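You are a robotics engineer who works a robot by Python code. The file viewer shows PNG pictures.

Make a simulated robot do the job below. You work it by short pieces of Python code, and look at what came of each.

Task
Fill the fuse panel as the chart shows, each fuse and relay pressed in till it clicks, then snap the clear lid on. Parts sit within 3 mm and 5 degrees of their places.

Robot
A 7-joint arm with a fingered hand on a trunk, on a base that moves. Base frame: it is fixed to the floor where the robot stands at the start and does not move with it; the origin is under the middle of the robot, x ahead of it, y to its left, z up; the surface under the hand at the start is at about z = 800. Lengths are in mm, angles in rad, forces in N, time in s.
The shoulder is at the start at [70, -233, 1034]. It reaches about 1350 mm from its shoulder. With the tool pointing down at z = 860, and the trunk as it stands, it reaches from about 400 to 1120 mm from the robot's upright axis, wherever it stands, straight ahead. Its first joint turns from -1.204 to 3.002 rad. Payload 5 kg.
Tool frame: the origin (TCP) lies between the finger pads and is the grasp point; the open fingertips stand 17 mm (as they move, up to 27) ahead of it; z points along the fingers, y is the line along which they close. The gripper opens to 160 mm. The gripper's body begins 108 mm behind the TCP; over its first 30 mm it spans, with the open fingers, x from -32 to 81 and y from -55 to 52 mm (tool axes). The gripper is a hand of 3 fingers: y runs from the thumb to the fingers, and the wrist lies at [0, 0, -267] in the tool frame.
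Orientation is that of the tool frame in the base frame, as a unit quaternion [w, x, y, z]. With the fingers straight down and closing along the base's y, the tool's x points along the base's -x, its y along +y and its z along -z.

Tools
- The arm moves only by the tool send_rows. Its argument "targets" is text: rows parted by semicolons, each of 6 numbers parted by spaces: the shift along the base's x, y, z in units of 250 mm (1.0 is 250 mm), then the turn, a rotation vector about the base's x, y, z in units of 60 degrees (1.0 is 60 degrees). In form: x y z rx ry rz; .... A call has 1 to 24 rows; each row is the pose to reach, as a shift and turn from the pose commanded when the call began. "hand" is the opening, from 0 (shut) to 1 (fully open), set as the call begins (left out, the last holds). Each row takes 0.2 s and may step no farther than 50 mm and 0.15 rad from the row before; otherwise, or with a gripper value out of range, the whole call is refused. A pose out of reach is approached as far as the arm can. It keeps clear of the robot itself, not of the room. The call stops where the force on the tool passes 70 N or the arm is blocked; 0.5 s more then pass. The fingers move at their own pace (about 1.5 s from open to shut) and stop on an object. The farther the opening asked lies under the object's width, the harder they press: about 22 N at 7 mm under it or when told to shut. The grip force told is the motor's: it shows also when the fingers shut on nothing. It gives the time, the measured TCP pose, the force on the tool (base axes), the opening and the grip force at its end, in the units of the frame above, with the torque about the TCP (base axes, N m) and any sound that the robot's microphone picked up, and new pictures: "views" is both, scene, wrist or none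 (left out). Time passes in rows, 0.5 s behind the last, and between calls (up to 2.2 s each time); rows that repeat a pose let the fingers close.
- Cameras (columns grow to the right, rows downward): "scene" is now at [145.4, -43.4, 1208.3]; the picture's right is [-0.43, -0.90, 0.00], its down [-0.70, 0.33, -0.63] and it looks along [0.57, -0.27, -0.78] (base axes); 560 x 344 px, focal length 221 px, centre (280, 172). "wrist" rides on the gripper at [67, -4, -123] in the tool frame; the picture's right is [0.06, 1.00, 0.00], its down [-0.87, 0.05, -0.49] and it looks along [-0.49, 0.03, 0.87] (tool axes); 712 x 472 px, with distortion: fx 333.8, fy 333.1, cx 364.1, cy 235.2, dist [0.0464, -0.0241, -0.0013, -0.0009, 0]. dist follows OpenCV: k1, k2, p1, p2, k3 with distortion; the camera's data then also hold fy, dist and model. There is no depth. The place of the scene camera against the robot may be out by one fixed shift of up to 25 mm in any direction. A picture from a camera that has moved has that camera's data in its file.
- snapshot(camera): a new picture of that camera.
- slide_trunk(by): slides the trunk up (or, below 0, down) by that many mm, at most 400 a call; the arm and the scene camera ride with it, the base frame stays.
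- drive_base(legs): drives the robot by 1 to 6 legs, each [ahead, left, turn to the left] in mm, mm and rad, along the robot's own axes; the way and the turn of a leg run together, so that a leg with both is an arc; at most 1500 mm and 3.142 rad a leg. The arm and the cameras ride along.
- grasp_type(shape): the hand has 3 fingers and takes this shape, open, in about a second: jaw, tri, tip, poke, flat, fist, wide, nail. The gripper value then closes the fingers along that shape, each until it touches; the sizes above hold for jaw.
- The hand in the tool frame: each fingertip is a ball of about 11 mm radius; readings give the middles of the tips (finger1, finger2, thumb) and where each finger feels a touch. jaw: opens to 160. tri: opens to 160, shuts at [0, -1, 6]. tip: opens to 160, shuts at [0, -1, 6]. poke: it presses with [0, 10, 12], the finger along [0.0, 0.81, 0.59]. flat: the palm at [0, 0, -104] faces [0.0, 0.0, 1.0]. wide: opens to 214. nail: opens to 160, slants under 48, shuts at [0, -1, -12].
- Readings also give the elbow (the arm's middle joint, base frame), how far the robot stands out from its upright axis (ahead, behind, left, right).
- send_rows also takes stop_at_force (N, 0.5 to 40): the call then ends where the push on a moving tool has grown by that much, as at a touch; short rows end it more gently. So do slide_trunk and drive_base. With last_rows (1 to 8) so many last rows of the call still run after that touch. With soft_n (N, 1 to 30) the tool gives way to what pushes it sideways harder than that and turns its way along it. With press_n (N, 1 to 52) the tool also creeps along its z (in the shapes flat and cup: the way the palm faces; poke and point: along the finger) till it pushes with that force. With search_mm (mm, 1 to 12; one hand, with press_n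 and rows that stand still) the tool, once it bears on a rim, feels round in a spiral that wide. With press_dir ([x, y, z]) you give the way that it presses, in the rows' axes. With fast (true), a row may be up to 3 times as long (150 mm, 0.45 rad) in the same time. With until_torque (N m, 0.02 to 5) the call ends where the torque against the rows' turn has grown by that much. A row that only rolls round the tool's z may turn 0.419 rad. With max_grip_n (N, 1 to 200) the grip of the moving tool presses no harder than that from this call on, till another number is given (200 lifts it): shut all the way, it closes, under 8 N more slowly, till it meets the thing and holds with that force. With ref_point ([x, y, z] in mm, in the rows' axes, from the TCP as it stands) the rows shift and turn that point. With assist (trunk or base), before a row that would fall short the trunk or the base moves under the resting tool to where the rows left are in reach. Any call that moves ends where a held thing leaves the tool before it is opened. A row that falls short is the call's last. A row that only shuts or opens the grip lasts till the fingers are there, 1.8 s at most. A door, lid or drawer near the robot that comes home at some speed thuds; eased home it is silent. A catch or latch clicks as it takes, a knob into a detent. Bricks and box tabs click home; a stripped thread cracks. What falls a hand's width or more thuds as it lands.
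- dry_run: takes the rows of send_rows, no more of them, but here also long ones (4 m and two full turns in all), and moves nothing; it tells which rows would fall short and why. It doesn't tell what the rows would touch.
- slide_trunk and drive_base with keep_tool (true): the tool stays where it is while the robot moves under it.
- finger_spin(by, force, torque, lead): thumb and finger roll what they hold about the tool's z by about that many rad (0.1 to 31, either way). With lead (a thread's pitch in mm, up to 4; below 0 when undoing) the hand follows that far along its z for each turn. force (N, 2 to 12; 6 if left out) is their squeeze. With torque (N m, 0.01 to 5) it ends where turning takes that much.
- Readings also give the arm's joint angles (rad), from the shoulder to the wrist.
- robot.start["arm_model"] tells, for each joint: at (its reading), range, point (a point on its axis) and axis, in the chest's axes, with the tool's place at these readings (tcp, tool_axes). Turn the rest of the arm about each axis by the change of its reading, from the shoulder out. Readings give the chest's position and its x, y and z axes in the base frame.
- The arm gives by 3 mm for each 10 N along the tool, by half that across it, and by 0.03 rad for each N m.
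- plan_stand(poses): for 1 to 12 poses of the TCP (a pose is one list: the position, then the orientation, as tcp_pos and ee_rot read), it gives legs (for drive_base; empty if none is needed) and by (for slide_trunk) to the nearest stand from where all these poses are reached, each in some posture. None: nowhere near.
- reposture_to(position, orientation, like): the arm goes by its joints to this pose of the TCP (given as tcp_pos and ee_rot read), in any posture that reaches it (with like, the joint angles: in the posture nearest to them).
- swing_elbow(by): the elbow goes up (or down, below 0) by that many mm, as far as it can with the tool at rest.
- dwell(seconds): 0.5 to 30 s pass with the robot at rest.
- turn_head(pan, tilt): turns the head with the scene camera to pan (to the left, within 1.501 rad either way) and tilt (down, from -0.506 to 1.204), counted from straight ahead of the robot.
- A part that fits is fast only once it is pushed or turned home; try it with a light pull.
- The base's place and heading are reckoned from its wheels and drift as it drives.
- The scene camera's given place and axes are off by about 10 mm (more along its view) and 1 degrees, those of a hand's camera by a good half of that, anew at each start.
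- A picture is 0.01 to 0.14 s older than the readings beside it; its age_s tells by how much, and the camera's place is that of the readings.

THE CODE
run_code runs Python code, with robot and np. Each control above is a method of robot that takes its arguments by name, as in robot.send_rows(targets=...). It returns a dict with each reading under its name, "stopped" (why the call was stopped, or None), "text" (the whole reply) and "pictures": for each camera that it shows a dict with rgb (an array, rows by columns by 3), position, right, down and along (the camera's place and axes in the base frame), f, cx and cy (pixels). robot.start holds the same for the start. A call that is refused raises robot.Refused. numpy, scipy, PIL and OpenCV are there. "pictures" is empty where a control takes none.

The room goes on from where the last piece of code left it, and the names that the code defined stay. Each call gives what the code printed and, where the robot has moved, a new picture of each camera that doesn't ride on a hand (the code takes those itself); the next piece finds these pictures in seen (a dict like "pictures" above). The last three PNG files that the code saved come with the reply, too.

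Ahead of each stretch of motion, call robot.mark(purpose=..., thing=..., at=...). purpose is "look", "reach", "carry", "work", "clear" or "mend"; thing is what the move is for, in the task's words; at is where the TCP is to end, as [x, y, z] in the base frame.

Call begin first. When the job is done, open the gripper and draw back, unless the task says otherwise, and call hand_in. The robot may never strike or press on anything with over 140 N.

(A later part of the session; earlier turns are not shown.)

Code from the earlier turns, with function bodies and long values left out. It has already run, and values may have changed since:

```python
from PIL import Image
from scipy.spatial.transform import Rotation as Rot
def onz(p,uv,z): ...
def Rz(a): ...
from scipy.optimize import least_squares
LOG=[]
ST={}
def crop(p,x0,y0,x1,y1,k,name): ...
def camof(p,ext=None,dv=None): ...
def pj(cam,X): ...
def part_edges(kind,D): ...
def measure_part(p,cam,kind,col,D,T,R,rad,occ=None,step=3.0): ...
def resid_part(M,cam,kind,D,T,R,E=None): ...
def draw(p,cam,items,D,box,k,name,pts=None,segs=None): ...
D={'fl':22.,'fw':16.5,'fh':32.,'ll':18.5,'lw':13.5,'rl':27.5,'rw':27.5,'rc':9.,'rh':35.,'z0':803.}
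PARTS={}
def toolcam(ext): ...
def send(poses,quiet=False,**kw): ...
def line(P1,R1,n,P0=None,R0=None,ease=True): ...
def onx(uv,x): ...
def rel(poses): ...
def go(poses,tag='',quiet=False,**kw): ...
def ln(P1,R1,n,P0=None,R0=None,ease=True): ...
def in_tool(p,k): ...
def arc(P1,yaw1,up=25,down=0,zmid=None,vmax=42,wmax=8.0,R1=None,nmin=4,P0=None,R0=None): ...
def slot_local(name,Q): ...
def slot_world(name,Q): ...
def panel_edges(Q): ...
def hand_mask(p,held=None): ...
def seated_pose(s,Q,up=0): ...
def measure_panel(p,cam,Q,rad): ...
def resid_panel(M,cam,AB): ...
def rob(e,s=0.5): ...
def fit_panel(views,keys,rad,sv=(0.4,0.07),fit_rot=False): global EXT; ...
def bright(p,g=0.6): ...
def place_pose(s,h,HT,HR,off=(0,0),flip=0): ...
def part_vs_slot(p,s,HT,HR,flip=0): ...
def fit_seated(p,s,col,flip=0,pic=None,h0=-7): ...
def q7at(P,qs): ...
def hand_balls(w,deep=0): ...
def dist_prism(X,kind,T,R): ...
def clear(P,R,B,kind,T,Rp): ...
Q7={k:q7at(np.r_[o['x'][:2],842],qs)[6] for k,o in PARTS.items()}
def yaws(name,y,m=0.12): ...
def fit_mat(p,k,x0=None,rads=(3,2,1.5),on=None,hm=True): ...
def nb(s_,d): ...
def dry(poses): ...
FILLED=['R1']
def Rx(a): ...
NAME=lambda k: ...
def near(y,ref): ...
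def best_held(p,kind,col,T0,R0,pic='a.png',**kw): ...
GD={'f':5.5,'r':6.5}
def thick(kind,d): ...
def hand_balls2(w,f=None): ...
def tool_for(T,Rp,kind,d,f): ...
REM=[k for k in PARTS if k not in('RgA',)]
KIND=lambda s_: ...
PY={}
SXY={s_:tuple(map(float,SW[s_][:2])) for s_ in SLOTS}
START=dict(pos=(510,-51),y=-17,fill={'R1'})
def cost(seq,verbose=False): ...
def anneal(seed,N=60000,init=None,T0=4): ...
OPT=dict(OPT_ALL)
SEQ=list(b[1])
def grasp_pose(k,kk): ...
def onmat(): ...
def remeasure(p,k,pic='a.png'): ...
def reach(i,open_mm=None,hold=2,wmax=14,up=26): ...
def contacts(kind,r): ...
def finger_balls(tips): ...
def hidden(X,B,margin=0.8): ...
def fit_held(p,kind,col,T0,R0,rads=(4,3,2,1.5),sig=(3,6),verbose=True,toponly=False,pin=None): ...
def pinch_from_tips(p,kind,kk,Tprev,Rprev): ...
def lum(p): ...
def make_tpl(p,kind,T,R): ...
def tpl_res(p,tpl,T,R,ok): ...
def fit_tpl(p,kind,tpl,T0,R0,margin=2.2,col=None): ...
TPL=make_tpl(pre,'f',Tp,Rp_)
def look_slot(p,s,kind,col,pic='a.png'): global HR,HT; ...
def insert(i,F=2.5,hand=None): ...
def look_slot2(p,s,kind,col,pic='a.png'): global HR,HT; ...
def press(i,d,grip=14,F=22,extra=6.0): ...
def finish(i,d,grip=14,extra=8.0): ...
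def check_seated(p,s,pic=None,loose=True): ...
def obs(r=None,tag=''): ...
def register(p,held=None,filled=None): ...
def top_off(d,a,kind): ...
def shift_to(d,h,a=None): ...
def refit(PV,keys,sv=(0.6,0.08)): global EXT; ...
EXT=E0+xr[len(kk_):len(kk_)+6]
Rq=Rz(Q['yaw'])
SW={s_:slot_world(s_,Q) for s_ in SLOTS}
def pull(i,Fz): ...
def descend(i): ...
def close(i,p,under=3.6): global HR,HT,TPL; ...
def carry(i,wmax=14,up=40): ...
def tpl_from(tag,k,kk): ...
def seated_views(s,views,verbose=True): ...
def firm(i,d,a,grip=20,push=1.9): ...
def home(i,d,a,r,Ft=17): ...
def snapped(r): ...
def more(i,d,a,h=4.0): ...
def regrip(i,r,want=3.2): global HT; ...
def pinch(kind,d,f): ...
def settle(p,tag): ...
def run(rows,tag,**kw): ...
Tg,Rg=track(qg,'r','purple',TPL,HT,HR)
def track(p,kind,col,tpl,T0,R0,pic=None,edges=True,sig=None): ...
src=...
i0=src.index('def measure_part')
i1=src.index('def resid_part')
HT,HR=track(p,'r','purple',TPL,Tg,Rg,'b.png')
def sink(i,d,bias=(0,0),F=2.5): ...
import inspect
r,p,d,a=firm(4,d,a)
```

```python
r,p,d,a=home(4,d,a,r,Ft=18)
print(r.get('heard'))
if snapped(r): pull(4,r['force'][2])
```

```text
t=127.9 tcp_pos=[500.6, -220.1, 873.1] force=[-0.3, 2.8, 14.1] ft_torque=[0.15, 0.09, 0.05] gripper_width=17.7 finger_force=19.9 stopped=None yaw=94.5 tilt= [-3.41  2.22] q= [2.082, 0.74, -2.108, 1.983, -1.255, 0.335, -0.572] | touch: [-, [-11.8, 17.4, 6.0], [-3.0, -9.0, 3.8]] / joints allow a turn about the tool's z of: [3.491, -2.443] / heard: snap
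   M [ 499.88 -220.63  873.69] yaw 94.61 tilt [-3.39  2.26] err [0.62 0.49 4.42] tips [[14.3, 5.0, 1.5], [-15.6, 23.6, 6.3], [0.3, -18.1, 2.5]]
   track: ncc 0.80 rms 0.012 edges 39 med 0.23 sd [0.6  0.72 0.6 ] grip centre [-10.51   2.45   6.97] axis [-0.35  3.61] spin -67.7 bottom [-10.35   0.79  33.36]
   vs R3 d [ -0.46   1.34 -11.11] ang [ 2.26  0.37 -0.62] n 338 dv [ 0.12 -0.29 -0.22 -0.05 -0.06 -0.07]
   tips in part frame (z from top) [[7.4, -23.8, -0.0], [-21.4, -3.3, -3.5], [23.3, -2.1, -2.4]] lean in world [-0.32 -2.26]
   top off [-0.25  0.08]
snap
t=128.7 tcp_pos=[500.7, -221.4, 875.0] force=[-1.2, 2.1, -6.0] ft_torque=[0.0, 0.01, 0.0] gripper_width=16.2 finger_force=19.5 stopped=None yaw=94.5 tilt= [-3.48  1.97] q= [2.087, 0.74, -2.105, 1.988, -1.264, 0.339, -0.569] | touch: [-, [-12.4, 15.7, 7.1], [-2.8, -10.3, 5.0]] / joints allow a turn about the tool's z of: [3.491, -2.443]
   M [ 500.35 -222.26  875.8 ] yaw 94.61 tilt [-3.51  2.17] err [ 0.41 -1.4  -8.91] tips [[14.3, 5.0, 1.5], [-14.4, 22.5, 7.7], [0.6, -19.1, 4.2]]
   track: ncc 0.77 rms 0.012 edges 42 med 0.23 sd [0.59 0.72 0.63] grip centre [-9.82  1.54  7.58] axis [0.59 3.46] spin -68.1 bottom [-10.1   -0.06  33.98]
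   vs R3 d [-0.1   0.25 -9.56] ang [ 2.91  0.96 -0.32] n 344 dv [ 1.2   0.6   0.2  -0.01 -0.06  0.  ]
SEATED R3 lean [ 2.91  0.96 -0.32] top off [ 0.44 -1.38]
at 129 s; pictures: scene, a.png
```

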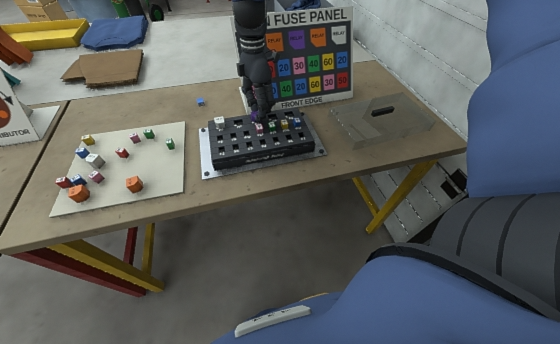

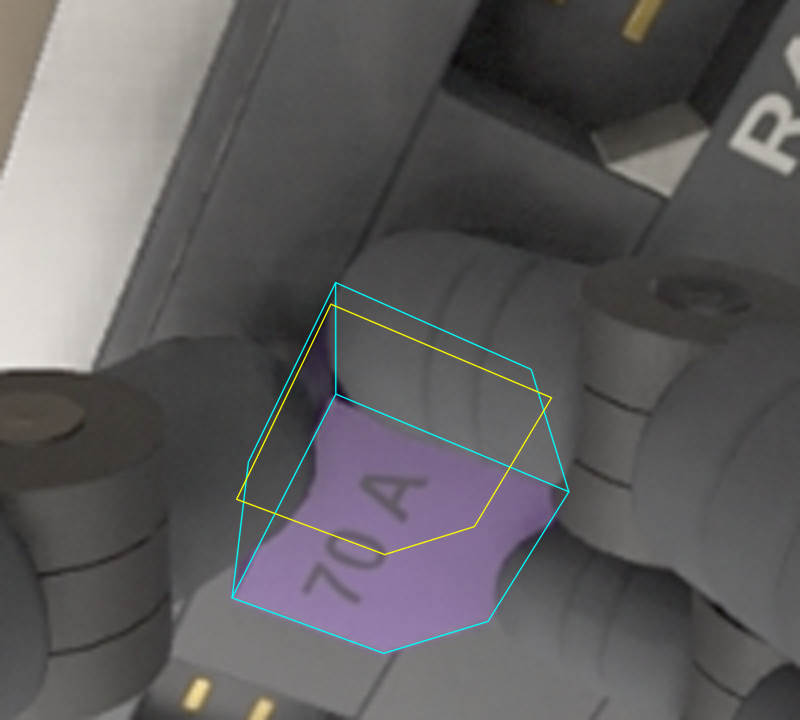

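```python
Xb=np.array([742,-105,815.])
vis=[]
for i,q in enumerate(LOG):
    c=camof(q,EXT,q.get('dv')); z=(Xb-c[0])@c[1]
    uv=pj(c,Xb[None])[0]
    if z[2]>50 and 10<uv[0]<700 and 10<uv[1]<462 and abs(z[0]/z[2])<1.1: vis.append((i,q['tag'],uv.round(0).tolist(),round(z[2])))
print(vis)
sc=seen['scene']; crop(sc,170,0,450,190,4,'b.png')
print(sc['position'],sc['right'],sc['down'],sc['along'])
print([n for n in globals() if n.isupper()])
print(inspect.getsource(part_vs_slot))
```

```text
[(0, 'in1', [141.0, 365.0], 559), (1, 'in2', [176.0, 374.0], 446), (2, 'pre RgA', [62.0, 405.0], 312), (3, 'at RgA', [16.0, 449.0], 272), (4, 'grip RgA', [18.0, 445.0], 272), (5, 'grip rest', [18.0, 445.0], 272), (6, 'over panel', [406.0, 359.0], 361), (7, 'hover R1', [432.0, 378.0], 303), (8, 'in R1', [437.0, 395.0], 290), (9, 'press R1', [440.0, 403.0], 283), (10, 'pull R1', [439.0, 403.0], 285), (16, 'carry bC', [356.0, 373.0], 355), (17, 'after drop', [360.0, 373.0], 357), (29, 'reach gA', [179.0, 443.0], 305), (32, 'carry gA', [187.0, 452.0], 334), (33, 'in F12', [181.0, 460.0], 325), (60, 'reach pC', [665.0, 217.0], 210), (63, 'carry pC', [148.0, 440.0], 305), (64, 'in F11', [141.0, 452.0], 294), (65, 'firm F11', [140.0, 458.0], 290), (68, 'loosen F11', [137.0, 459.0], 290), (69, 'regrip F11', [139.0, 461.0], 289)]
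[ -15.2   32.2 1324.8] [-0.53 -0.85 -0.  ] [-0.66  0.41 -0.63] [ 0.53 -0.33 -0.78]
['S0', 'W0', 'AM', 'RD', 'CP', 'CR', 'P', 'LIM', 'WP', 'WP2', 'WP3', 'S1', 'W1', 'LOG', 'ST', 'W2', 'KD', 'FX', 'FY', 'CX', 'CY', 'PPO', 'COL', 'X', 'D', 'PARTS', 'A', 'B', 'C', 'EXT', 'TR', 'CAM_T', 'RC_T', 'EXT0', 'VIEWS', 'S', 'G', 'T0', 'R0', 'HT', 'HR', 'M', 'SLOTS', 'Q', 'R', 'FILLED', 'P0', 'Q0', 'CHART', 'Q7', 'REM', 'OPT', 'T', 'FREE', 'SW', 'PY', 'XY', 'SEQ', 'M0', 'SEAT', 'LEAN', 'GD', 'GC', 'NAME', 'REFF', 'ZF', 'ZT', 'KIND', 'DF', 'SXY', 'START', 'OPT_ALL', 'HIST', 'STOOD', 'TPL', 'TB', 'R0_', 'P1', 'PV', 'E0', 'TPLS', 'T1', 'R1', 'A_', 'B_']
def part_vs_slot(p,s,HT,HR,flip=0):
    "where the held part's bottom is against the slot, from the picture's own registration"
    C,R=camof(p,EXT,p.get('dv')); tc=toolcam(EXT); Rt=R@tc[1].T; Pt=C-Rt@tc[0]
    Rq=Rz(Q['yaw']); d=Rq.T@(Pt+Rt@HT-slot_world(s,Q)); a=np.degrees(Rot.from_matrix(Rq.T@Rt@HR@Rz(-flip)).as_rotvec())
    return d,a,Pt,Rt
at 129 s; pictures: b.png
```

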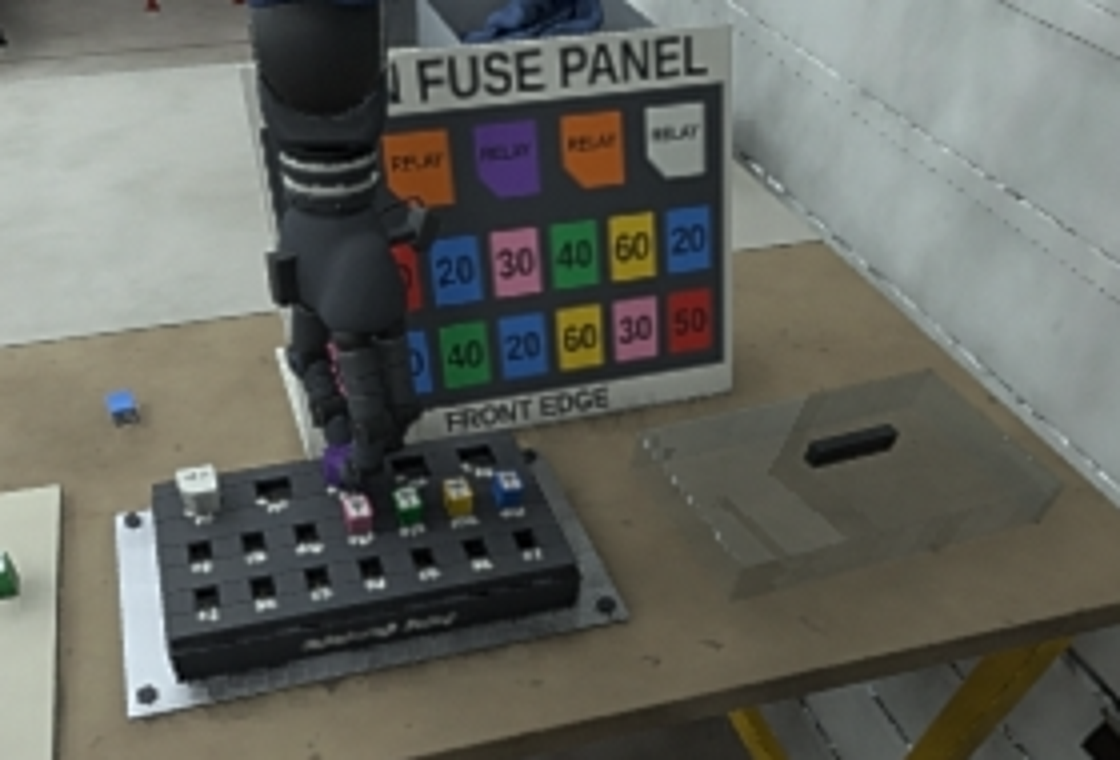

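```python
uvq=lambda X: (Rq.T@(np.array(X,float)-SW['F11']))
for nm,px,z in (('chart foot left',(170+308/4,455/4),803),('foot rear left',(170+277/4,350/4),803),('foot right',(170+731/4,390/4),803),('fuse',(170+122/4,402/4),818)):
    X=onz(sc,np.array([px]),z)[0]; print(nm,X,uvq(X))
print(uvq(Xb))
# lying pose: part Z=-long axis, X=text-up, upper face = -Y ?
ex=np.array([np.cos(np.radians(76)),np.sin(np.radians(76)),0]); ez=np.array([-ex[1],ex[0],0]); Rl=np.stack([ex,np.cross(ez,ex),ez],1); print(Rl)
cen=np.array([742,-104.6,810.6]); h=D['fh']
views=[LOG[i] for i in (2,6,7,10,17,29,32,60,63,69)]
views=[q for q in views if LOG.index(q)>=17] if False else [LOG[i] for i in (17,29,32,60,63,69)]
def lpose(x):
    R=Rz(x[3])@Rl; return cen+x[:3]-R@[0,0,h/2],R
x=np.zeros(4)
for rad in (4,2.5,1.5):
    Ms=[measure_part(q,camof(q,EXT,q.get('dv')),'f','blue',D,*lpose(x),rad,None,2.0) for q in views]
    s=least_squares(lambda x: np.concatenate([rob(resid_part(M,camof(q,EXT,q.get('dv')),'f',D,*lpose(x))) for q,M in zip(views,Ms) if len(M)]+[x/[4,4,1,5]]),x); x=s.x
    print(x,[len(M) for M in Ms],[np.median(np.abs(resid_part(M,camof(q,EXT,q.get('dv')),'f',D,*lpose(x)))).round(2) for q,M in zip(views,Ms) if len(M)])
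TL,RL=lpose(x); print(TL,RL)
q=LOG[60]; draw(bright(q,0.8),camof(q,EXT,q.get('dv')),[('f',TL,RL)],D,(610,170,712,270),7,'a.png')
q=LOG[63]; draw(bright(q,0.8),camof(q,EXT,q.get('dv')),[('f',TL,RL)],D,(100,400,200,472),7,'b.png')
```

```text
chart foot left [ 654.49 -231.12  803.  ] [212.9   26.93 -49.13]
foot rear left [ 841.46 -285.97  803.  ] [407.73  29.46 -49.13]
foot right [ 521.25 -654.43  803.  ] [ 209.97 -416.85  -49.13]
fuse [ 810.83 -104.25  818.  ] [325.04 194.14 -34.13]
[259.47 173.2  -37.13]
[[ 0.24  0.   -0.97]
 [ 0.97  0.    0.24]
 [ 0.   -1.    0.  ]]
[ 2.16  1.25 -1.45  3.78] [66, 59, 64, 51, 0, 0] [np.float64(0.4), np.float64(0.22), np.float64(1.11), np.float64(0.7)]
[ 2.82  1.38 -1.85  3.85] [66, 72, 63, 130, 0, 0] [np.float64(0.51), np.float64(0.34), np.float64(1.14), np.float64(0.3)]
[ 2.84  1.49 -1.74  3.82] [64, 74, 61, 137, 0, 0] [np.float64(0.59), np.float64(0.42), np.float64(0.92), np.float64(0.3)]
[ 758.34 -105.54  808.86] [[ 0.18  0.   -0.98]
 [ 0.98  0.    0.18]
 [ 0.   -1.    0.  ]]
at 129 s; pictures: a.png, b.png
```

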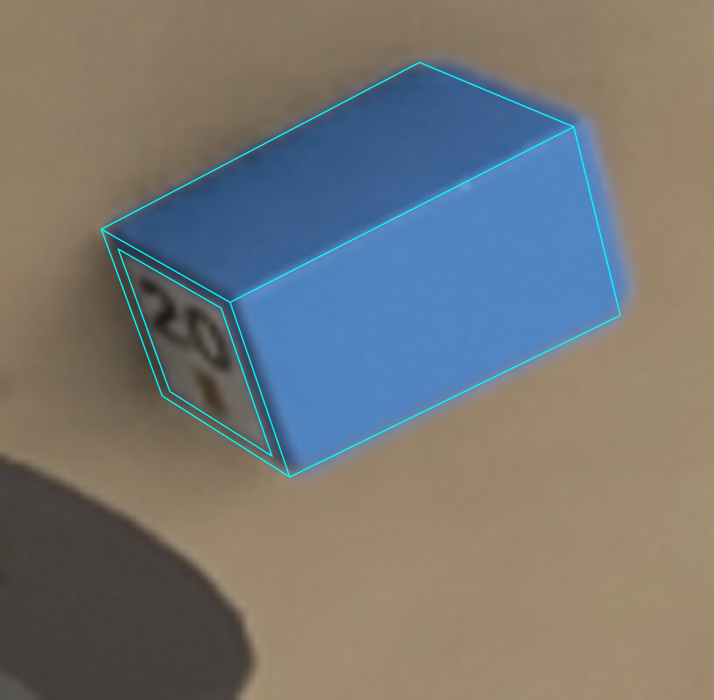

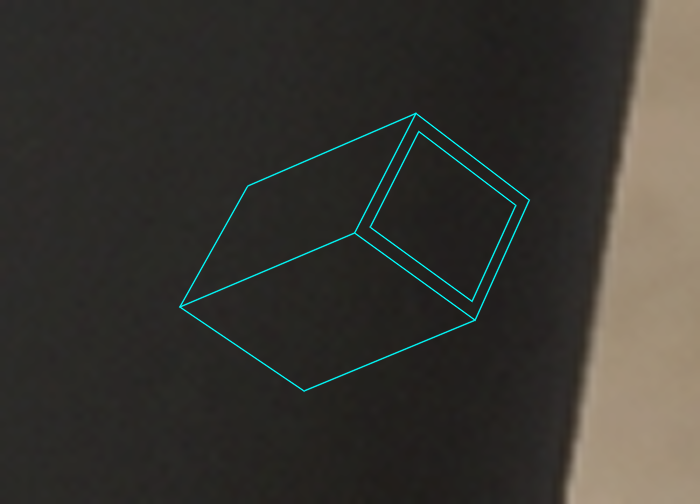

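```python
from scipy.interpolate import CubicSpline
from scipy.spatial.transform import Slerp
def tilted(phi=30,g=4.8,yo=3.8):
    t,Rn,w=pinch('f',90,-1); h=D['fh']; C=t+Rn@[0,0,h-GD['f']]
    Rn2=Rn@Rx(-phi) ; 
    if (Rn2.T@[0,0,-1.])[1]>0: Rn2=Rn@Rx(phi)
    return C-Rn2@np.array([0,-yo,h-g]),Rn2,w
print(Rx(30))
tT,tR,w=tilted(); print(tT,tR,w,'wrist dir in part',tR.T@[0,0,-1.])
TL[2]=810.3
def pick_pose(TL,RL): 
    R=RL@tR.T; return TL-R@tT,R
G,RG=pick_pose(TL,RL); print(G,RG)
def flow(pts,R1,frs,vmax=44,wmax=0.135,R0=None,slow_end=1.6,slow_start=2.0):
    "smooth path through pts; the turn's fraction is frs at those points"
    R0=ST['MR'] if R0 is None else R0; pts=np.array(pts,float); s=np.r_[0,np.cumsum(np.linalg.norm(np.diff(pts,axis=0),axis=1)**0.7)]
    from scipy.interpolate import PchipInterpolator as PI
    t=np.linspace(0,s[-1],400); P=PI(s,pts)(t); F=PI(s,frs)(t); rv=Rot.from_matrix(R1@R0.T).as_rotvec()
    k=np.interp(t[1:],[0,s[1],s[-2],s[-1]],[slow_start,1,1,slow_end])
    ds=np.maximum(np.linalg.norm(np.diff(P,axis=0),axis=1)/vmax*k,np.abs(np.diff(F))*np.linalg.norm(rv)/wmax)+1e-9; S_=np.r_[0,np.cumsum(ds)]; n=int(np.ceil(S_[-1]))
    return [(np.array([np.interp(u,S_,P[:,j]) for j in range(3)]),Rot.from_rotvec(rv*np.interp(u,S_,F)).as_matrix()@R0) for u in np.linspace(0,S_[-1],n+1)[1:]]
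W_=lambda u,v,z: SW['F11']+Rq@[u,v,0]+[0,0,z-SW['F11'][2]]
Hv=G-RG[:,2]*22+[0,0,22]
rows=[(ST['M'].copy(),ST['MR'].copy())]*3+flow([ST['M'],ST['M']+[0,0,30],W_(70,90,945),W_(160,170,915),Hv],RG,[0,0,0.35,0.8,1])
print(len(rows)); print(robot.dry_run(targets=rel(rows+[(G,RG)]))['text'][:600])
Pp,Rp_=place_pose('F10',7.5,tT,tR)
rows2=flow([G,G+[0,0,28],W_(160,150,915),W_(30,60,935),Pp+[0,0,25],Pp],Rp_,[0,0,0.3,0.85,1,1],R0=RG); print(len(rows2))
print(robot.dry_run(targets=rel(rows[3::2]+[(G,RG)]+rows2[::2]+rows2[-1:]))['text'][:600])
ch=np.array(ST['r']['chest position']); print(ST['r']['chest axes'])
def hand_pts():
    P=[[x,y,z] for x in (-35,35) for y in (-60,60) for z in (-104,-167)]+[[81,y,z] for y in (-25,25) for z in (-108,-138)]+[[45*np.cos(a_),45*np.sin(a_),z] for a_ in np.arange(0,6.28,0.78) for z in (-200,-267)]
    return np.array(P,float)
for P_,R_ in rows[3:]+[(G,RG)]+rows2:
    X=hand_pts()@R_.T+P_; j=X[:,2].argmin(); U=np.array([uvq(x_) for x_ in X]); nearchart=U[U[:,1]<40]
    print(uvq(P_)[:2].round(0),P_[2].round(0),'lowest',uvq(X[j])[:2].round(0),X[j,2].round(0),'max u by chart',nearchart[:,0].max().round(0) if len(nearchart) else None)
```

```text
[[ 1.    0.    0.  ]
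 [ 0.    0.87 -0.5 ]
 [ 0.    0.5   0.87]]
[ 0.26  2.39 26.89] [[ 0.36 -0.8  -0.48]
 [-0.93 -0.32 -0.15]
 [-0.03  0.5  -0.87]] 16.312211843141057 wrist dir in part [ 0.03 -0.5   0.87]
[735.49 -98.35 822.76] [[ 0.53 -0.02  0.85]
 [ 0.27 -0.95 -0.19]
 [ 0.8   0.32 -0.5 ]]
19
every row is in reach
fingertips at the last pose, as now bent (base frame): [[746.0, -99.0, 838.0], [735.0, -125.0, 817.0], [741.0, -80.0, 817.0]]
18
every row is in reach
fingertips at the last pose, as now bent (base frame): [[453.0, -181.0, 877.0], [433.0, -152.0, 883.0], [475.0, -166.0, 885.0]]
[[0.9942, -0.1076, -0.0046], [0.1076, 0.9942, 0.0041], [0.0042, -0.0046, 1.0]]
[ 62. -10.] 904.0 lowest [137. -22.] 1003.0 max u by chart 142.0
[61. 11.] 924.0 lowest [100.  72.] 1026.0 max u by chart 132.0
[62. 32.] 933.0 lowest [-14.  37.] 1032.0 max u by chart 120.0
[63. 52.] 939.0 lowest [-19.  54.] 1033.0 max u by chart 118.0
[65. 71.] 943.0 lowest [-23.  69.] 1032.0 max u by chart 80.0
[69. 88.] 945.0 lowest [-24.  81.] 1028.0 max u by chart 81.0
[ 77. 102.] 944.0 lowest [-20.  89.] 1022.0 max u by chart None
[ 87. 116.] 942.0 lowest [-13.  96.] 1014.0 max u by chart None
[100. 129.] 938.0 lowest [ 39. 215.] 1005.0 max u by chart None
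[114. 142.] 933.0 lowest [ 40. 225.] 991.0 max u by chart None
[130. 154.] 928.0 lowest [ 44. 231.] 976.0 max u by chart None
[148. 165.] 921.0 lowest [ 51. 234.] 960.0 max u by chart None
[167. 172.] 911.0 lowest [ 62. 233.] 940.0 max u by chart None
[189. 177.] 897.0 lowest [ 76. 228.] 916.0 max u by chart None
[212. 179.] 876.0 lowest [ 94. 219.] 886.0 max u by chart None
[232. 176.] 856.0 lowest [112. 209.] 860.0 max u by chart None
[251. 178.] 823.0 lowest [131. 210.] 827.0 max u by chart None
[251. 178.] 853.0 lowest [131. 210.] 857.0 max u by chart None
[233. 172.] 878.0 lowest [116. 213.] 894.0 max u by chart None
[214. 166.] 891.0 lowest [102. 215.] 920.0 max u by chart None
[195. 161.] 902.0 lowest [ 90. 216.] 942.0 max u by chart None
[176. 155.] 910.0 lowest [ 80. 215.] 963.0 max u by chart None
[158. 149.] 915.0 lowest [62. 93.] 973.0 max u by chart None
[141. 142.] 919.0 lowest [46. 89.] 980.0 max u by chart None
[125. 134.] 923.0 lowest [31. 84.] 988.0 max u by chart None
[110. 124.] 926.0 lowest [17. 77.] 995.0 max u by chart None
[ 95. 114.] 928.0 lowest [ 4. 69.] 1001.0 max u by chart 104.0
[ 81. 103.] 930.0 lowest [-8. 61.] 1008.0 max u by chart 103.0
[67. 92.] 932.0 lowest [-19.  51.] 1013.0 max u by chart 121.0
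[53. 81.] 934.0 lowest [21. -9.] 1014.0 max u by chart 111.0
[40. 69.] 935.0 lowest [  6. -24.] 1012.0 max u by chart 100.0
[27. 57.] 935.0 lowest [ 47. -57.] 1007.0 max u by chart 91.0
[16. 44.] 929.0 lowest [ 32. -77.] 992.0 max u by chart 85.0
[ 5. 30.] 916.0 lowest [ 15. -96.] 969.0 max u by chart 78.0
[ 3. 27.] 883.0 lowest [  12. -100.] 934.0 max u by chart 77.0
at 129 s; pictures: scene
```

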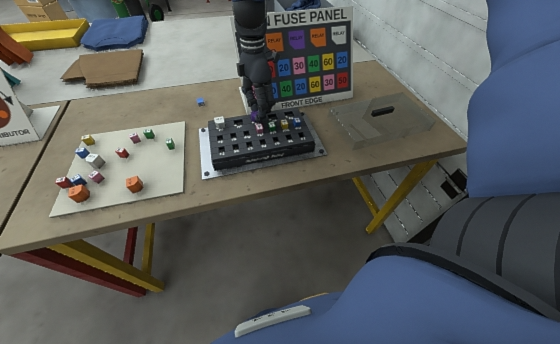

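```python
print({k:uvq([*PARTS[k]['x'][:2],840])[:2].round(0).tolist() for k in REM})
def hand_cloud():
    g=np.array([[x,y,z] for x in np.linspace(-35,35,8) for y in np.linspace(-60,60,13) for z in np.linspace(-167,-95,8)])
    c=np.array([[x,y,z] for x in (50,65,85) for y in (-25,0,25) for z in (-105,-125,-145)])
    w_=np.array([[48*np.cos(a_),48*np.sin(a_),z] for a_ in np.arange(0,6.28,0.3) for z in np.arange(-320,-167,15)])
    f=np.array([[x,sg*y,z] for x in (-28,0,28) for sg in (-1,1) for y,z in ((35,5),(50,-20),(68,-45),(68,-70))])
    return np.r_[g,c,w_,f]
HC=hand_cloud()
def clear(P_,R_):
    X=HC@R_.T+P_; out={}
    for k in REM:
        if k=='bC': continue
        c=PARTS[k]['x'][:2]; out[k]=np.hypot(np.maximum(np.linalg.norm(X[:,:2]-c,axis=1)-19,0),np.maximum(X[:,2]-844,0)).min()
    U=(X-SW['F11'])@Rq
    out['panel']=np.linalg.norm(np.maximum(np.c_[np.abs(U[:,0]-3)-95,np.abs(U[:,1])-142,U[:,2]],0),axis=1).min()
    for s in FILLED:
        c=SW[s][:2]; out[s]=np.hypot(np.maximum(np.linalg.norm(X[:,:2]-c,axis=1)-17,0),np.maximum(X[:,2]-(874 if s[0]=='R' else 870),0)).min()
    return sorted([(round(v),k) for k,v in out.items()])[:3]
for P_,R_ in rows[-3:]+[(G,RG)]+rows2[:2]+rows2[-2:]+[(Pp-[0,0,17.5],Rp_)]: print(P_.round(0),clear(P_,R_))
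```

```text
{'gB': [42.0, 272.0], 'rA': [38.0, 408.0], 'pA': [-40.0, 461.0], 'bB': [-42.0, 504.0], 'rB': [-38.0, 539.0], 'bC': [251.0, 176.0], 'bD': [67.0, 519.0], 'yB': [122.0, 518.0], 'pB': [96.0, 380.0], 'gC': [105.0, 339.0], 'RoA': [-94.0, 356.0], 'RoB': [-89.0, 489.0], 'RgB': [20.0, 477.0]}
[676. -80. 897.] [(66, 'R1'), (77, 'panel'), (78, 'gB')]
[699. -85. 876.] [(54, 'panel'), (57, 'R1'), (69, 'gB')]
[717. -94. 856.] [(33, 'R1'), (40, 'panel'), (67, 'gB')]
[735. -98. 823.] [(16, 'R1'), (19, 'panel'), (58, 'gB')]
[735. -98. 853.] [(37, 'R1'), (46, 'panel'), (71, 'gB')]
[716. -98. 878.] [(65, 'R1'), (65, 'panel'), (88, 'gB')]
[ 457. -167.  916.] [(23, 'F11'), (31, 'R3'), (34, 'F12')]
[ 454. -169.  883.] [(3, 'F11'), (4, 'R3'), (8, 'panel')]
[ 454. -169.  866.] [(0, 'panel'), (3, 'F11'), (3, 'R3')]
at 129 s; pictures: none, as the robot has not moved
```

```python
tT,tR,w=tilted(32); G,RG=pick_pose(TL,RL); Hv=G-RG[:,2]*20+[0,0,18]
rows=[(ST['M'].copy(),ST['MR'].copy())]*3+flow([ST['M'],ST['M']+[0,0,30],W_(70,90,945),W_(160,170,915),Hv],RG,[0,0,0.35,0.8,1],slow_end=2.2)
robot.mark(purpose='mend',thing='fallen blue fuse (reach for it)',at=G.tolist())
ST['yaw_next']=185
r,p=run(rows,'reach bC2',hand=28.5/160)
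def fit_lying(p,TL,RL,sig=(3,3,0.7,5),pic='a.png'):
    h=D['fh']; c0=TL+RL@[0,0,h/2]; cam=camof(p,EXT); FB=finger_balls(p['tips']); E=part_edges('f',D); EA=np.array([e[0] for e in E]); EB=np.array([e[1] for e in E])
    def lp(x):
        R=Rz(x[3])@RL; return c0+x[:3]-R@[0,0,h/2],R
    x=np.zeros(4)
    for rad in (7,4,2.5,1.5):
        T,R=lp(x); M=measure_part(p,cam,'f','blue',D,T,R,rad,None,2.0); i=M[:,0].astype(int); X=EA[i]+(EB[i]-EA[i])*M[:,1:2]
        M=M[~hidden((X@R.T+T-p['M'])@p['MR'],FB,1.5)&(X[:,2]>1)]
        s=least_squares(lambda x: np.r_[rob(resid_part(M,cam,'f',D,*lp(x))),x/sig],x); x=s.x
    T,R=lp(x); print('   lying: moved',x,'n',len(M),'med',np.median(np.abs(resid_part(M,cam,'f',D,T,R))).round(2),'sd',np.sqrt(np.diag(np.linalg.inv(s.jac.T@s.jac))))
    uv=pj(cam,(T+R@[0,0,h/2])[None])[0].astype(int); draw(bright(p,0.8),cam,[('f',T,R)],D,(uv[0]-70,uv[1]-60,uv[0]+70,uv[1]+60),6,pic,M[:,4:6])
    return T,R
Image.fromarray(p['rgb']).save('b.png')
T_,R_=fit_lying(p,TL,RL)
```

```text
reach bC2 20 rows, step 28 mm 0.13 rad
t=134.6 tcp_pos=[721.8, -91.5, 854.1] force=[0.5, 1.3, -0.6] ft_torque=[0.0, 0.01, -0.01] gripper_width=28.1 finger_force=0.0 stopped=None yaw=-170.4 tilt= [ 47.64 -10.16] q= [1.916, 0.382, -2.183, 1.986, -1.108, -0.906, -1.838] | joints allow a turn about the tool's z of: [5.061, -1.222]
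   M [721.06 -92.37 854.51] yaw -170.47 tilt [ 47.52 -10.25] err [1.84 2.39 3.12] tips [[14.9, 25.1, 5.3], [-15.5, 24.7, 6.0], [-0.4, -25.7, 4.9]]
   lying: moved [-2.38  1.04 -0.41 -0.13] n 105 med 0.16 sd [0.26 0.16 0.54 0.4 ]
at 135 s; pictures: scene, b.png, a.png
```

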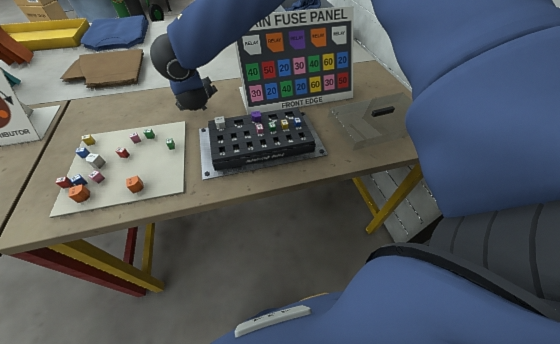

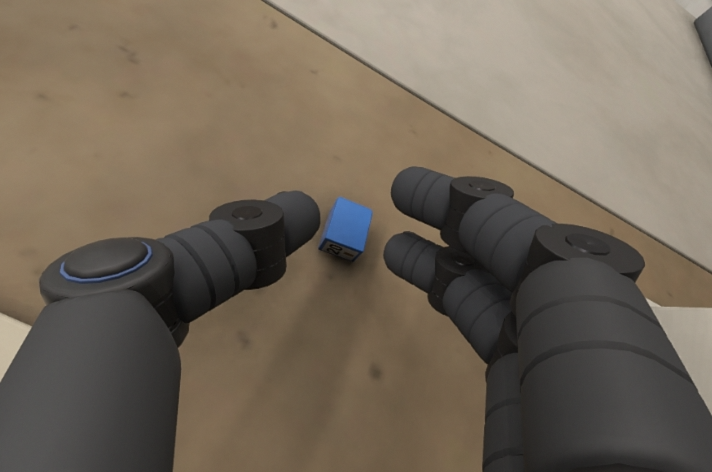

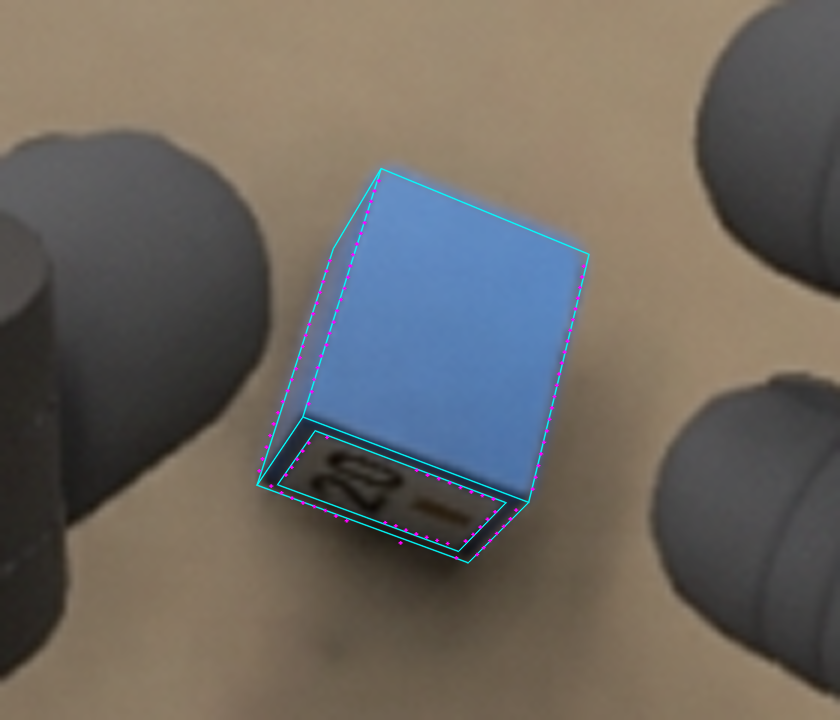

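```python
TL,RL=T_,R_; G,RG=pick_pose(TL,RL); print('attitude off',np.degrees(Rot.from_matrix(RG@ST['MR'].T).as_rotvec()))
gl=np.array([0,-3.8,D['fh']-4.8]); C_=tT+tR@gl; Rk=ST['MR'].copy(); G=TL+RL@gl-Rk@C_+[0,0,0.8]
print('tips at target',np.array(ST['r']['fingertips'])@Rk.T+G,'part centre z',(TL+RL@[0,0,13])[2])
P0=ST['M'].copy(); mid=G-Rk[:,2]*5+[0,0,7]
r,p=go([(P0+(mid-P0)*0.45,Rk),(P0+(mid-P0)*0.85,Rk),(mid*0.6+G*0.4,Rk),(G,Rk)],'at bC2')
p=settle(p,'rest'); T_,R_=fit_lying(p,TL,RL,sig=(1.5,1.5,0.5,3))
print('tips in part',[(R_.T@(ST['MR']@t+ST['M']-T_)-[0,0,D['fh']]).round(1) for t in np.array(r['fingertips'])])
```

```text
attitude off [-0.3   0.1  -0.18]
tips at target [[ 745.99 -118.33  840.01]
 [ 729.59 -125.91  815.55]
 [ 737.35  -73.97  812.22]] part centre z 809.8860278768649
t=135.9 tcp_pos=[733.5, -99.2, 824.1] force=[-1.3, 1.3, 4.8] ft_torque=[0.12, -0.01, -0.02] gripper_width=28.2 finger_force=0.1 stopped=None yaw=-170.7 tilt= [ 47.72 -10.06] q= [1.874, 0.393, -2.208, 1.948, -1.021, -0.941, -1.913] | touch: [-, -, [-7.3, -28.6, 18.8]] / joints allow a turn about the tool's z of: [6.283, -1.222]
   M [732.35 -99.65 824.19] yaw -170.63 tilt [ 47.68 -10.14] err [-1.04 -2.27  1.  ] tips [[14.9, 25.1, 5.3], [-15.5, 24.7, 6.0], [0.3, -25.5, 5.4]]
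   lying: moved [ 0.17 -0.9  -0.35  0.12] n 143 med 0.17 sd [0.18 0.12 0.36 0.29]
tips in part [array([-17. , -31.5, -19. ]), array([-27.3,  -6.9,  -4.4]), array([25.3, -4.1, -3.6])]
at 136 s; pictures: scene, a.png
```

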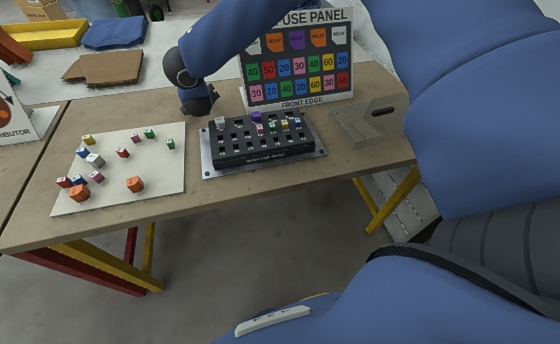

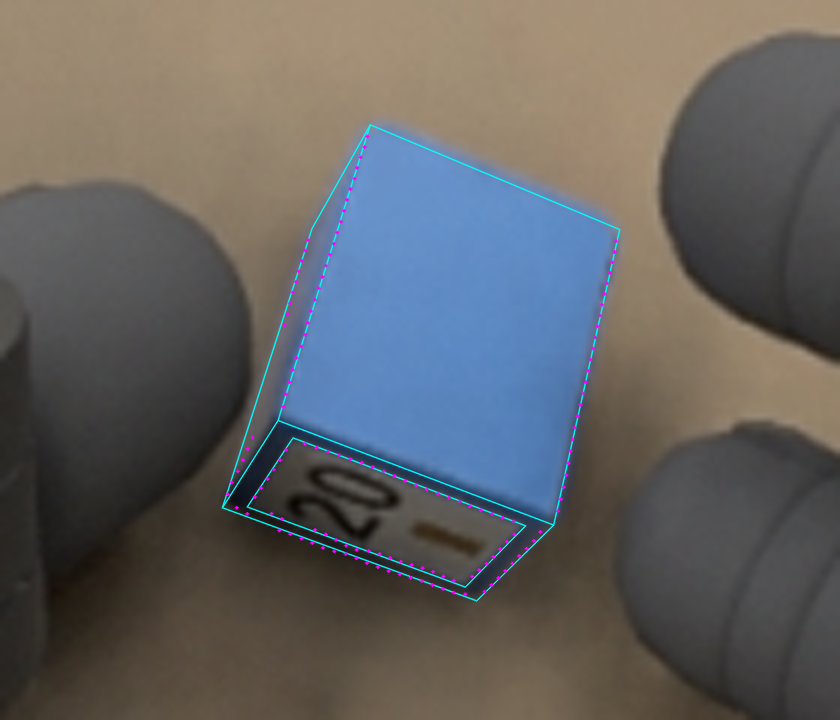

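```python
import time,math,random
REM0=list(REM); res={}
OPTb=dict(OPT)
good=[(0,1),(90,-1),(180,-1),(270,1)]
for key in list(OPT):
    if key[0][0]=='R' and key[1] not in good: OPT.pop(key)
print({k:[kk for (j,kk) in OPT if j==k] for k in REM0})
REM[:]=[k for k in REM0 if k!='bC']
for s_ in ('F4','F2'):
    START.update(pos=SXY[s_],y=94,fill=set(FILLED)|{s_})
    t0=time.time(); b=min((anneal(sd,N=40000) for sd in range(3)),key=lambda e:e[0]); res[s_]=b
    print(s_,b[0],time.time()-t0); cost(b[1],True)
REM[:]=REM0
```

```text
{'gB': [(0, 1), (0, -1), (90, 1), (90, -1), (180, 1), (180, -1), (270, 1)], 'rA': [(0, 1), (0, -1), (90, 1), (90, -1), (180, 1), (270, 1), (270, -1)], 'pA': [(0, 1), (0, -1), (90, 1), (90, -1), (180, -1), (270, 1), (270, -1)], 'bB': [(0, 1), (0, -1), (90, 1), (90, -1), (180, -1), (270, 1), (270, -1)], 'rB': [(0, 1), (90, 1), (90, -1), (180, 1), (180, -1), (270, 1), (270, -1)], 'bC': [(0, 1), (0, -1), (90, 1), (90, -1), (180, -1), (270, 1), (270, -1)], 'bD': [(0, 1), (0, -1), (90, 1), (90, -1), (180, 1), (270, 1), (270, -1)], 'yB': [(0, 1), (0, -1), (90, 1), (90, -1), (180, -1), (270, 1), (270, -1)], 'pB': [(0, -1), (90, 1), (90, -1), (180, 1), (180, -1), (270, 1), (270, -1)], 'gC': [(0, 1), (0, -1), (90, 1), (90, -1), (180, 1), (270, 1), (270, -1)], 'RoA': [(0, 1), (90, -1), (270, 1)], 'RoB': [(0, 1), (90, -1), (270, 1)], 'RgB': [(0, 1), (90, -1), (180, -1), (270, 1)]}
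F4 87.5354605967622 5.11784029006958
0 RoA R4 (90, -1) pick 191 place 91 turns 97 -100 pen 0.0 {} {}
1 RgB R5 (180, -1) pick 156 place 181 turns 65 25 pen 0.4 {} {'R4': 0.9}
2 bB F2 (90, -1) pick 217 place 94 turns 36 -123 pen 2.3 {'rB': 3.1} {}
3 bD F10 (90, 1) pick 140 place 52 turns 47 -88 pen 0.0 {} {}
4 gC F3 (0, -1) pick 88 place 7 turns 36 -81 pen 26.0 {} {'F2': -3.9, 'F4': -3.1}
5 rB F9 (90, 1) pick -34 place 52 turns -41 86 pen 0.9 {} {'F2': -0.7}
6 gB F8 (90, 1) pick 53 place 52 turns 1 -1 pen 0.7 {} {'R1': -0.0}
7 RoB R2 (0, 1) pick 65 place -35 turns 13 -100 pen 1.2 {} {'R1': -0.4, 'R3': 0.9}
8 pB F1 (90, 1) pick -16 place 52 turns 19 68 pen 0.7 {} {'F8': 0.1}
9 yB F5 (90, -1) pick 196 place 94 turns 144 -102 pen 0.7 {} {'F12': 0.1}
10 pA F6 (90, -1) pick 233 place 94 turns 139 -139 pen 0.7 {} {'F13': 0.1}
11 rA F7 (90, -1) pick 158 place 94 turns 65 -65 pen 0.7 {} {'F14': 0.1}
F2 74.71595043725318 4.923879861831665
0 RgB R5 (180, -1) pick 156 place 181 turns 62 25 pen 0.0 {} {}
1 RoA R4 (90, -1) pick 191 place 91 turns 10 -100 pen 0.6 {} {'R5': 0.4}
2 bD F10 (90, 1) pick 140 place 52 turns 49 -88 pen 0.0 {} {}
3 gB F3 (90, -1) pick 95 place 94 turns 43 -1 pen 0.7 {} {'F10': 0.1}
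4 bB F4 (90, -1) pick 217 place 94 turns 123 -123 pen 2.9 {'rB': 3.1} {'F11': 0.1}
5 yB F5 (90, -1) pick 196 place 94 turns 102 -102 pen 0.7 {} {'F12': 0.1}
6 rA F9 (90, 1) pick 117 place 52 turns 23 -65 pen 0.9 {} {'F2': -0.7}
7 gC F8 (0, -1) pick 88 place 7 turns 36 -81 pen 11.7 {} {'F9': -3.1}
8 RoB R2 (0, 1) pick 65 place -35 turns 58 -100 pen 1.2 {} {'R1': -0.4, 'R3': 0.9}
9 pB F6 (90, -1) pick 25 place 94 turns 61 68 pen 0.7 {} {'F13': 0.1}
10 pA F1 (90, 1) pick 191 place 52 turns 97 -139 pen 0.7 {} {'F8': 0.1}
11 rB F7 (90, -1) pick 8 place 94 turns -44 86 pen 0.7 {} {'F14': 0.1}
at 136 s; pictures: none, as the robot has not moved
```

```python
for k in ('gC','gB'):
    print(k,PARTS[k]['x'],[(kk,round(OPT[k,kk][0]),OPT[k,kk][1]) for (j,kk) in OPT if j==k])
for s_ in ('F3','F8'): print(s_,[(kk,round(PY[s_,kk][0]),PY[s_,kk][1]) for (j,kk) in PY if j==s_])
```

```text
gC [642.76  98.76  63.73] [((0, 1), 40, {'pB': -13.5}), ((0, -1), 88, {'pC': 3.9}), ((90, 1), 133, {'pB': -3.3, 'pC': -4.3}), ((90, -1), 175, {'pB': -7.9, 'pC': -9.0}), ((180, 1), 220, {'pC': -9.8}), ((270, 1), -47, {'pB': -3.1, 'pC': -4.4}), ((270, -1), -5, {'pB': -8.3, 'pC': -8.9})]
gB [562.85  53.55 -15.97] [((0, 1), -40, {}), ((0, -1), 8, {'gA': 1.7}), ((90, 1), 53, {'gA': 4.4}), ((90, -1), 95, {}), ((180, 1), 140, {}), ((180, -1), 188, {}), ((270, 1), 233, {})]
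F3 [((0, 1), -41, {'F2': -3.9, 'F4': -3.1, 'F10': -2.1}), ((0, -1), 7, {'F2': -3.9, 'F4': -3.1}), ((90, 1), 52, {'F2': -7.5, 'F10': 0.1}), ((90, -1), 94, {'F4': -7.5, 'F10': 0.1}), ((180, 1), 139, {'F2': -3.1, 'F4': -3.9}), ((180, -1), 187, {'F2': -3.1, 'F4': -3.9, 'F10': -2.1}), ((270, 1), 232, {'F4': -7.5, 'F10': -0.7})]
F8 [((0, 1), -41, {'F9': -3.1}), ((0, -1), 7, {'F1': -2.1, 'F9': -3.1}), ((90, 1), 52, {'F1': -0.7, 'R1': -0.0}), ((90, -1), 94, {'F1': -0.7, 'F9': -7.5, 'R1': -0.0}), ((180, 1), 139, {'F1': -2.1, 'F9': -3.9}), ((180, -1), 187, {'F9': -3.9, 'R1': -2.1}), ((270, 1), 232, {'F1': 0.1, 'F9': -7.5, 'R1': -1.5})]
at 136 s; pictures: none, as the robot has not moved
```

```python
REM[:]=[k for k in REM0 if k!='bC']
inits={'F2':[('pB','F1',(90,1)),('gC','F3',(90,-1)),('bD','F10',(90,1)),('rA','F9',(90,1)),('gB','F8',(90,1)),('RoB','R2',(0,1)),('RoA','R4',(90,-1)),('RgB','R5',(180,-1)),('bB','F4',(90,-1)),('yB','F5',(90,-1)),('pA','F6',(90,-1)),('rB','F7',(90,-1))],
'F4':[('yB','F5',(90,-1)),('pB','F6',(90,-1)),('gC','F3',(90,1)),('bD','F10',(90,1)),('rA','F9',(90,1)),('gB','F8',(90,1)),('RoB','R2',(0,1)),('RoA','R4',(90,-1)),('RgB','R5',(180,-1)),('rB','F7',(90,-1)),('bB','F2',(90,1)),('pA','F1',(90,1))]}
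for s_ in ('F4','F2'):
    START.update(pos=SXY[s_],y=94,fill=set(FILLED)|{s_})
    b=min((anneal(sd,N=60000,init=inits[s_],T0=T_0) for sd in range(3) for T_0 in (0.7,1.5,3)),key=lambda e:e[0]); res[s_]=b
    print(s_,b[0]); cost(b[1],True)
REM[:]=REM0
```

```text
F4 87.5354605967622
0 RoA R4 (90, -1) pick 191 place 91 turns 97 -100 pen 0.0 {} {}
1 RgB R5 (180, -1) pick 156 place 181 turns 65 25 pen 0.4 {} {'R4': 0.9}
2 bB F2 (90, -1) pick 217 place 94 turns 36 -123 pen 2.3 {'rB': 3.1} {}
3 bD F10 (90, 1) pick 140 place 52 turns 47 -88 pen 0.0 {} {}
4 gC F3 (0, -1) pick 88 place 7 turns 36 -81 pen 26.0 {} {'F2': -3.9, 'F4': -3.1}
5 rB F9 (90, 1) pick -34 place 52 turns -41 86 pen 0.9 {} {'F2': -0.7}
6 gB F8 (90, 1) pick 53 place 52 turns 1 -1 pen 0.7 {} {'R1': -0.0}
7 RoB R2 (0, 1) pick 65 place -35 turns 13 -100 pen 1.2 {} {'R1': -0.4, 'R3': 0.9}
8 pB F1 (90, 1) pick -16 place 52 turns 19 68 pen 0.7 {} {'F8': 0.1}
9 yB F5 (90, -1) pick 196 place 94 turns 144 -102 pen 0.7 {} {'F12': 0.1}
10 pA F6 (90, -1) pick 233 place 94 turns 139 -139 pen 0.7 {} {'F13': 0.1}
11 rA F7 (90, -1) pick 158 place 94 turns 65 -65 pen 0.7 {} {'F14': 0.1}
F2 74.71595043725318
0 RgB R5 (180, -1) pick 156 place 181 turns 62 25 pen 0.0 {} {}
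1 RoA R4 (90, -1) pick 191 place 91 turns 10 -100 pen 0.6 {} {'R5': 0.4}
2 bD F10 (90, 1) pick 140 place 52 turns 49 -88 pen 0.0 {} {}
3 gB F3 (90, -1) pick 95 place 94 turns 43 -1 pen 0.7 {} {'F10': 0.1}
4 bB F4 (90, -1) pick 217 place 94 turns 123 -123 pen 2.9 {'rB': 3.1} {'F11': 0.1}
5 yB F5 (90, -1) pick 196 place 94 turns 102 -102 pen 0.7 {} {'F12': 0.1}
6 rA F9 (90, 1) pick 117 place 52 turns 23 -65 pen 0.9 {} {'F2': -0.7}
7 gC F8 (0, -1) pick 88 place 7 turns 36 -81 pen 11.7 {} {'F9': -3.1}
8 RoB R2 (0, 1) pick 65 place -35 turns 58 -100 pen 1.2 {} {'R1': -0.4, 'R3': 0.9}
9 pB F6 (90, -1) pick 25 place 94 turns 61 68 pen 0.7 {} {'F13': 0.1}
10 pA F1 (90, 1) pick 191 place 52 turns 97 -139 pen 0.7 {} {'F8': 0.1}
11 rB F7 (90, -1) pick 8 place 94 turns -44 86 pen 0.7 {} {'F14': 0.1}
at 136 s; pictures: none, as the robot has not moved
```

```python
START.update(pos=SXY['F2'],y=94,fill=set(FILLED)|{'F2'}); print(cost(inits['F2'],True))
print('pB',[(kk,round(OPT['pB',kk][0]),OPT['pB',kk][1]) for (j,kk) in OPT if j=='pB'])
print({k:PARTS[k]['x'].round(1).tolist() for k in REM}, Q7)
```

```text
0 pB F1 (90, 1) pick -16 place 52 turns -110 68 pen 37.5 {'gC': -9.6} {}
1 gC F3 (90, -1) pick 175 place 94 turns 123 -81 pen 0.0 {} {}
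2 bD F10 (90, 1) pick 140 place 52 turns 47 -88 pen 30.5 {'RgB': -3.0} {'F3': -0.7}
3 rA F9 (90, 1) pick 117 place 52 turns 65 -65 pen 0.9 {} {'F2': -0.7}
4 gB F8 (90, 1) pick 53 place 52 turns 1 -1 pen 1.6 {} {'F1': -0.7, 'R1': -0.0}
5 RoB R2 (0, 1) pick 65 place -35 turns 13 -100 pen 28.2 {'bB': -0.8} {'R1': -0.4, 'R3': 0.9}
6 RoA R4 (90, -1) pick 191 place 91 turns 226 -100 pen 10.0 {} {}
7 RgB R5 (180, -1) pick 156 place 181 turns 65 25 pen 0.4 {} {'R4': 0.9}
8 bB F4 (90, -1) pick 217 place 94 turns 36 -123 pen 2.9 {'rB': 3.1} {'F11': 0.1}
9 yB F5 (90, -1) pick 196 place 94 turns 102 -102 pen 0.7 {} {'F12': 0.1}
10 pA F6 (90, -1) pick 233 place 94 turns 139 -139 pen 0.7 {} {'F13': 0.1}
11 rB F7 (90, -1) pick 8 place 94 turns -86 86 pen 0.7 {} {'F14': 0.1}
171.7437832933309
pB [((0, -1), -61, {'Rp': 2.0}), ((90, 1), -16, {'gC': -9.6, 'Rp': -5.1}), ((90, -1), 25, {'rA': 4.8, 'gC': -6.7}), ((180, 1), 70, {}), ((180, -1), 119, {'gC': -8.6}), ((270, 1), 164, {'gC': -9.5}), ((270, -1), 205, {'gC': -6.8})]
{'gB': [562.8, 53.5, -16.0], 'rA': [599.4, 184.3, 47.6], 'pA': [540.9, 258.3, 121.8], 'bB': [550.6, 299.6, 106.0], 'rB': [565.1, 332.0, -103.3], 'bC': [735.0, -100.0, 73.0], 'bD': [659.4, 282.3, 71.2], 'yB': [712.4, 264.8, 85.2], 'pB': [646.2, 140.9, -85.5], 'gC': [642.8, 98.8, 63.7], 'RoA': [457.6, 174.0, 83.0], 'RoB': [501.3, 299.2, 83.2], 'RgB': [602.6, 255.3, -42.2]} {'gA': np.float64(1.5425176965647294), 'gB': np.float64(1.424563857815082), 'bA': np.float64(1.4445871142462938), 'yA': np.float64(1.5448392892820715), 'rA': np.float64(1.458391731197204), 'pA': np.float64(1.6060979743633155), 'bB': np.float64(1.593213987648747), 'rB': np.float64(1.5616494388353244), 'bC': 0.95, 'bD': np.float64(1.355081880510895), 'yB': np.float64(1.2274260278839895), 'pB': np.float64(1.3397048791110784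), 'gC': np.float64(1.3170001937614073), 'pC': np.float64(1.2926402490808964), 'RgA': np.float64(1.6712452641539512), 'RoA': np.float64(1.7316293453714868), 'RoB': np.float64(1.694803690076022), 'RgB': np.float64(1.4780251900010402), 'Rp': np.float64(1.258716311563511), 'F1': np.float64(1.498458004235791), 'F2': np.float64(1.4517635869287298), 'F3': np.float64(1.3979495864061113), 'F4': np.float64(1.3369563227322234), 'F5': np.float64(1.2689017361995185), 'F6': np.float64(1.194112905458106), 'F7': np.float64(1.1131058324035457), 'F8': np.float64(1.3961507462713898), 'F9': np.float64(1.3509372658954641), 'F10': np.float64(1.2994424385168044), 'F11': np.float64(1.2417052540740343), 'F12': np.float64(1.1778677892529186), 'F13': np.float64(1.1082275009162714), 'F14': np.float64(1.033199416282141), 'R1': np.float64(1.2768276320549024), 'R2': np.float64(1.2133170599180534), 'R3': np.float64(1.1389817529826733), 'R4': np.float64(1.0542587569969397), 'R5': np.float64(0.9598866541329991)}
at 136 s; pictures: none, as the robot has not moved
```

```python
TL,RL=T_,R_
Tp,Rp=p['MR'].T@(TL-p['M']),p['MR'].T@RL
M0,R0=ST['M'].copy(),ST['MR'].copy(); sh=RL@[0.7,0,-0.6]
r,p=go([(M0+sh,R0)]*3,'grip bC2',hand=(w-3.6)/160,max_grip_n=8)
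HT,HR,M=fit_held(p,'f','blue',Tp,Rp,sig=(2,4),rads=(4,2.5,1.5),pin=(90,-1)); contacts('f',r)
draw(bright(p,0.8),toolcam(EXT),[('f',HT,HR)],D,(270,130,430,280),6,'a.png',M[:,4:6])
print({k:(PARTS[k]['x'].round(0).tolist(),uvq([*PARTS[k]['x'][:2],840])[:2].round(0).tolist()) for k in PARTS if k not in REM})
```

```text
t=137.2 tcp_pos=[734.9, -98.7, 823.6] force=[-0.9, 0.3, 0.5] ft_torque=[0.01, -0.01, -0.03] gripper_width=17.7 finger_force=3.8 stopped=None yaw=-170.5 tilt= [ 47.64 -10.03] q= [1.874, 0.393, -2.208, 1.946, -1.021, -0.937, -1.915] | mean force: [0.54, -0.32, -0.1] / touch: [-, [-12.3, 10.6, 4.9], [-4.1, -10.1, 4.8]] / joints allow a turn about the tool's z of: [6.283, -1.222]
   M [733.87 -99.63 823.12] yaw -170.48 tilt [ 47.55 -10.12] err [ 0.8  -0.56 -1.07] tips [[14.6, 15.9, 5.1], [-15.2, 20.1, 6.5], [-0.8, -19.2, 4.4]]
   held: sd [0.35 0.09 0.59 0.47 0.59 0.44] n 118 med 0.16 grip centre [-10.83  -0.7    6.56] axis [-28.92  -8.45] spin -68.7
   tips in part frame (z from top) [[-6.1, -26.3, -17.6], [-20.9, -3.6, -4.4], [21.0, -2.8, -4.1]] lean in world [-56.55   9.22]
{'gA': ([527.0, 102.0, -84.0], [-7.0, 308.0]), 'bA': ([586.0, 124.0, 18.0], [43.0, 346.0]), 'yA': ([558.0, 191.0, -26.0], [-3.0, 402.0]), 'pC': ([637.0, 58.0, 150.0], [111.0, 298.0]), 'RgA': ([454.0, 96.0, 12.0], [-75.0, 281.0]), 'Rp': ([695.0, 184.0, 74.0], [130.0, 436.0])}
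at 137 s; pictures: scene, a.png
```

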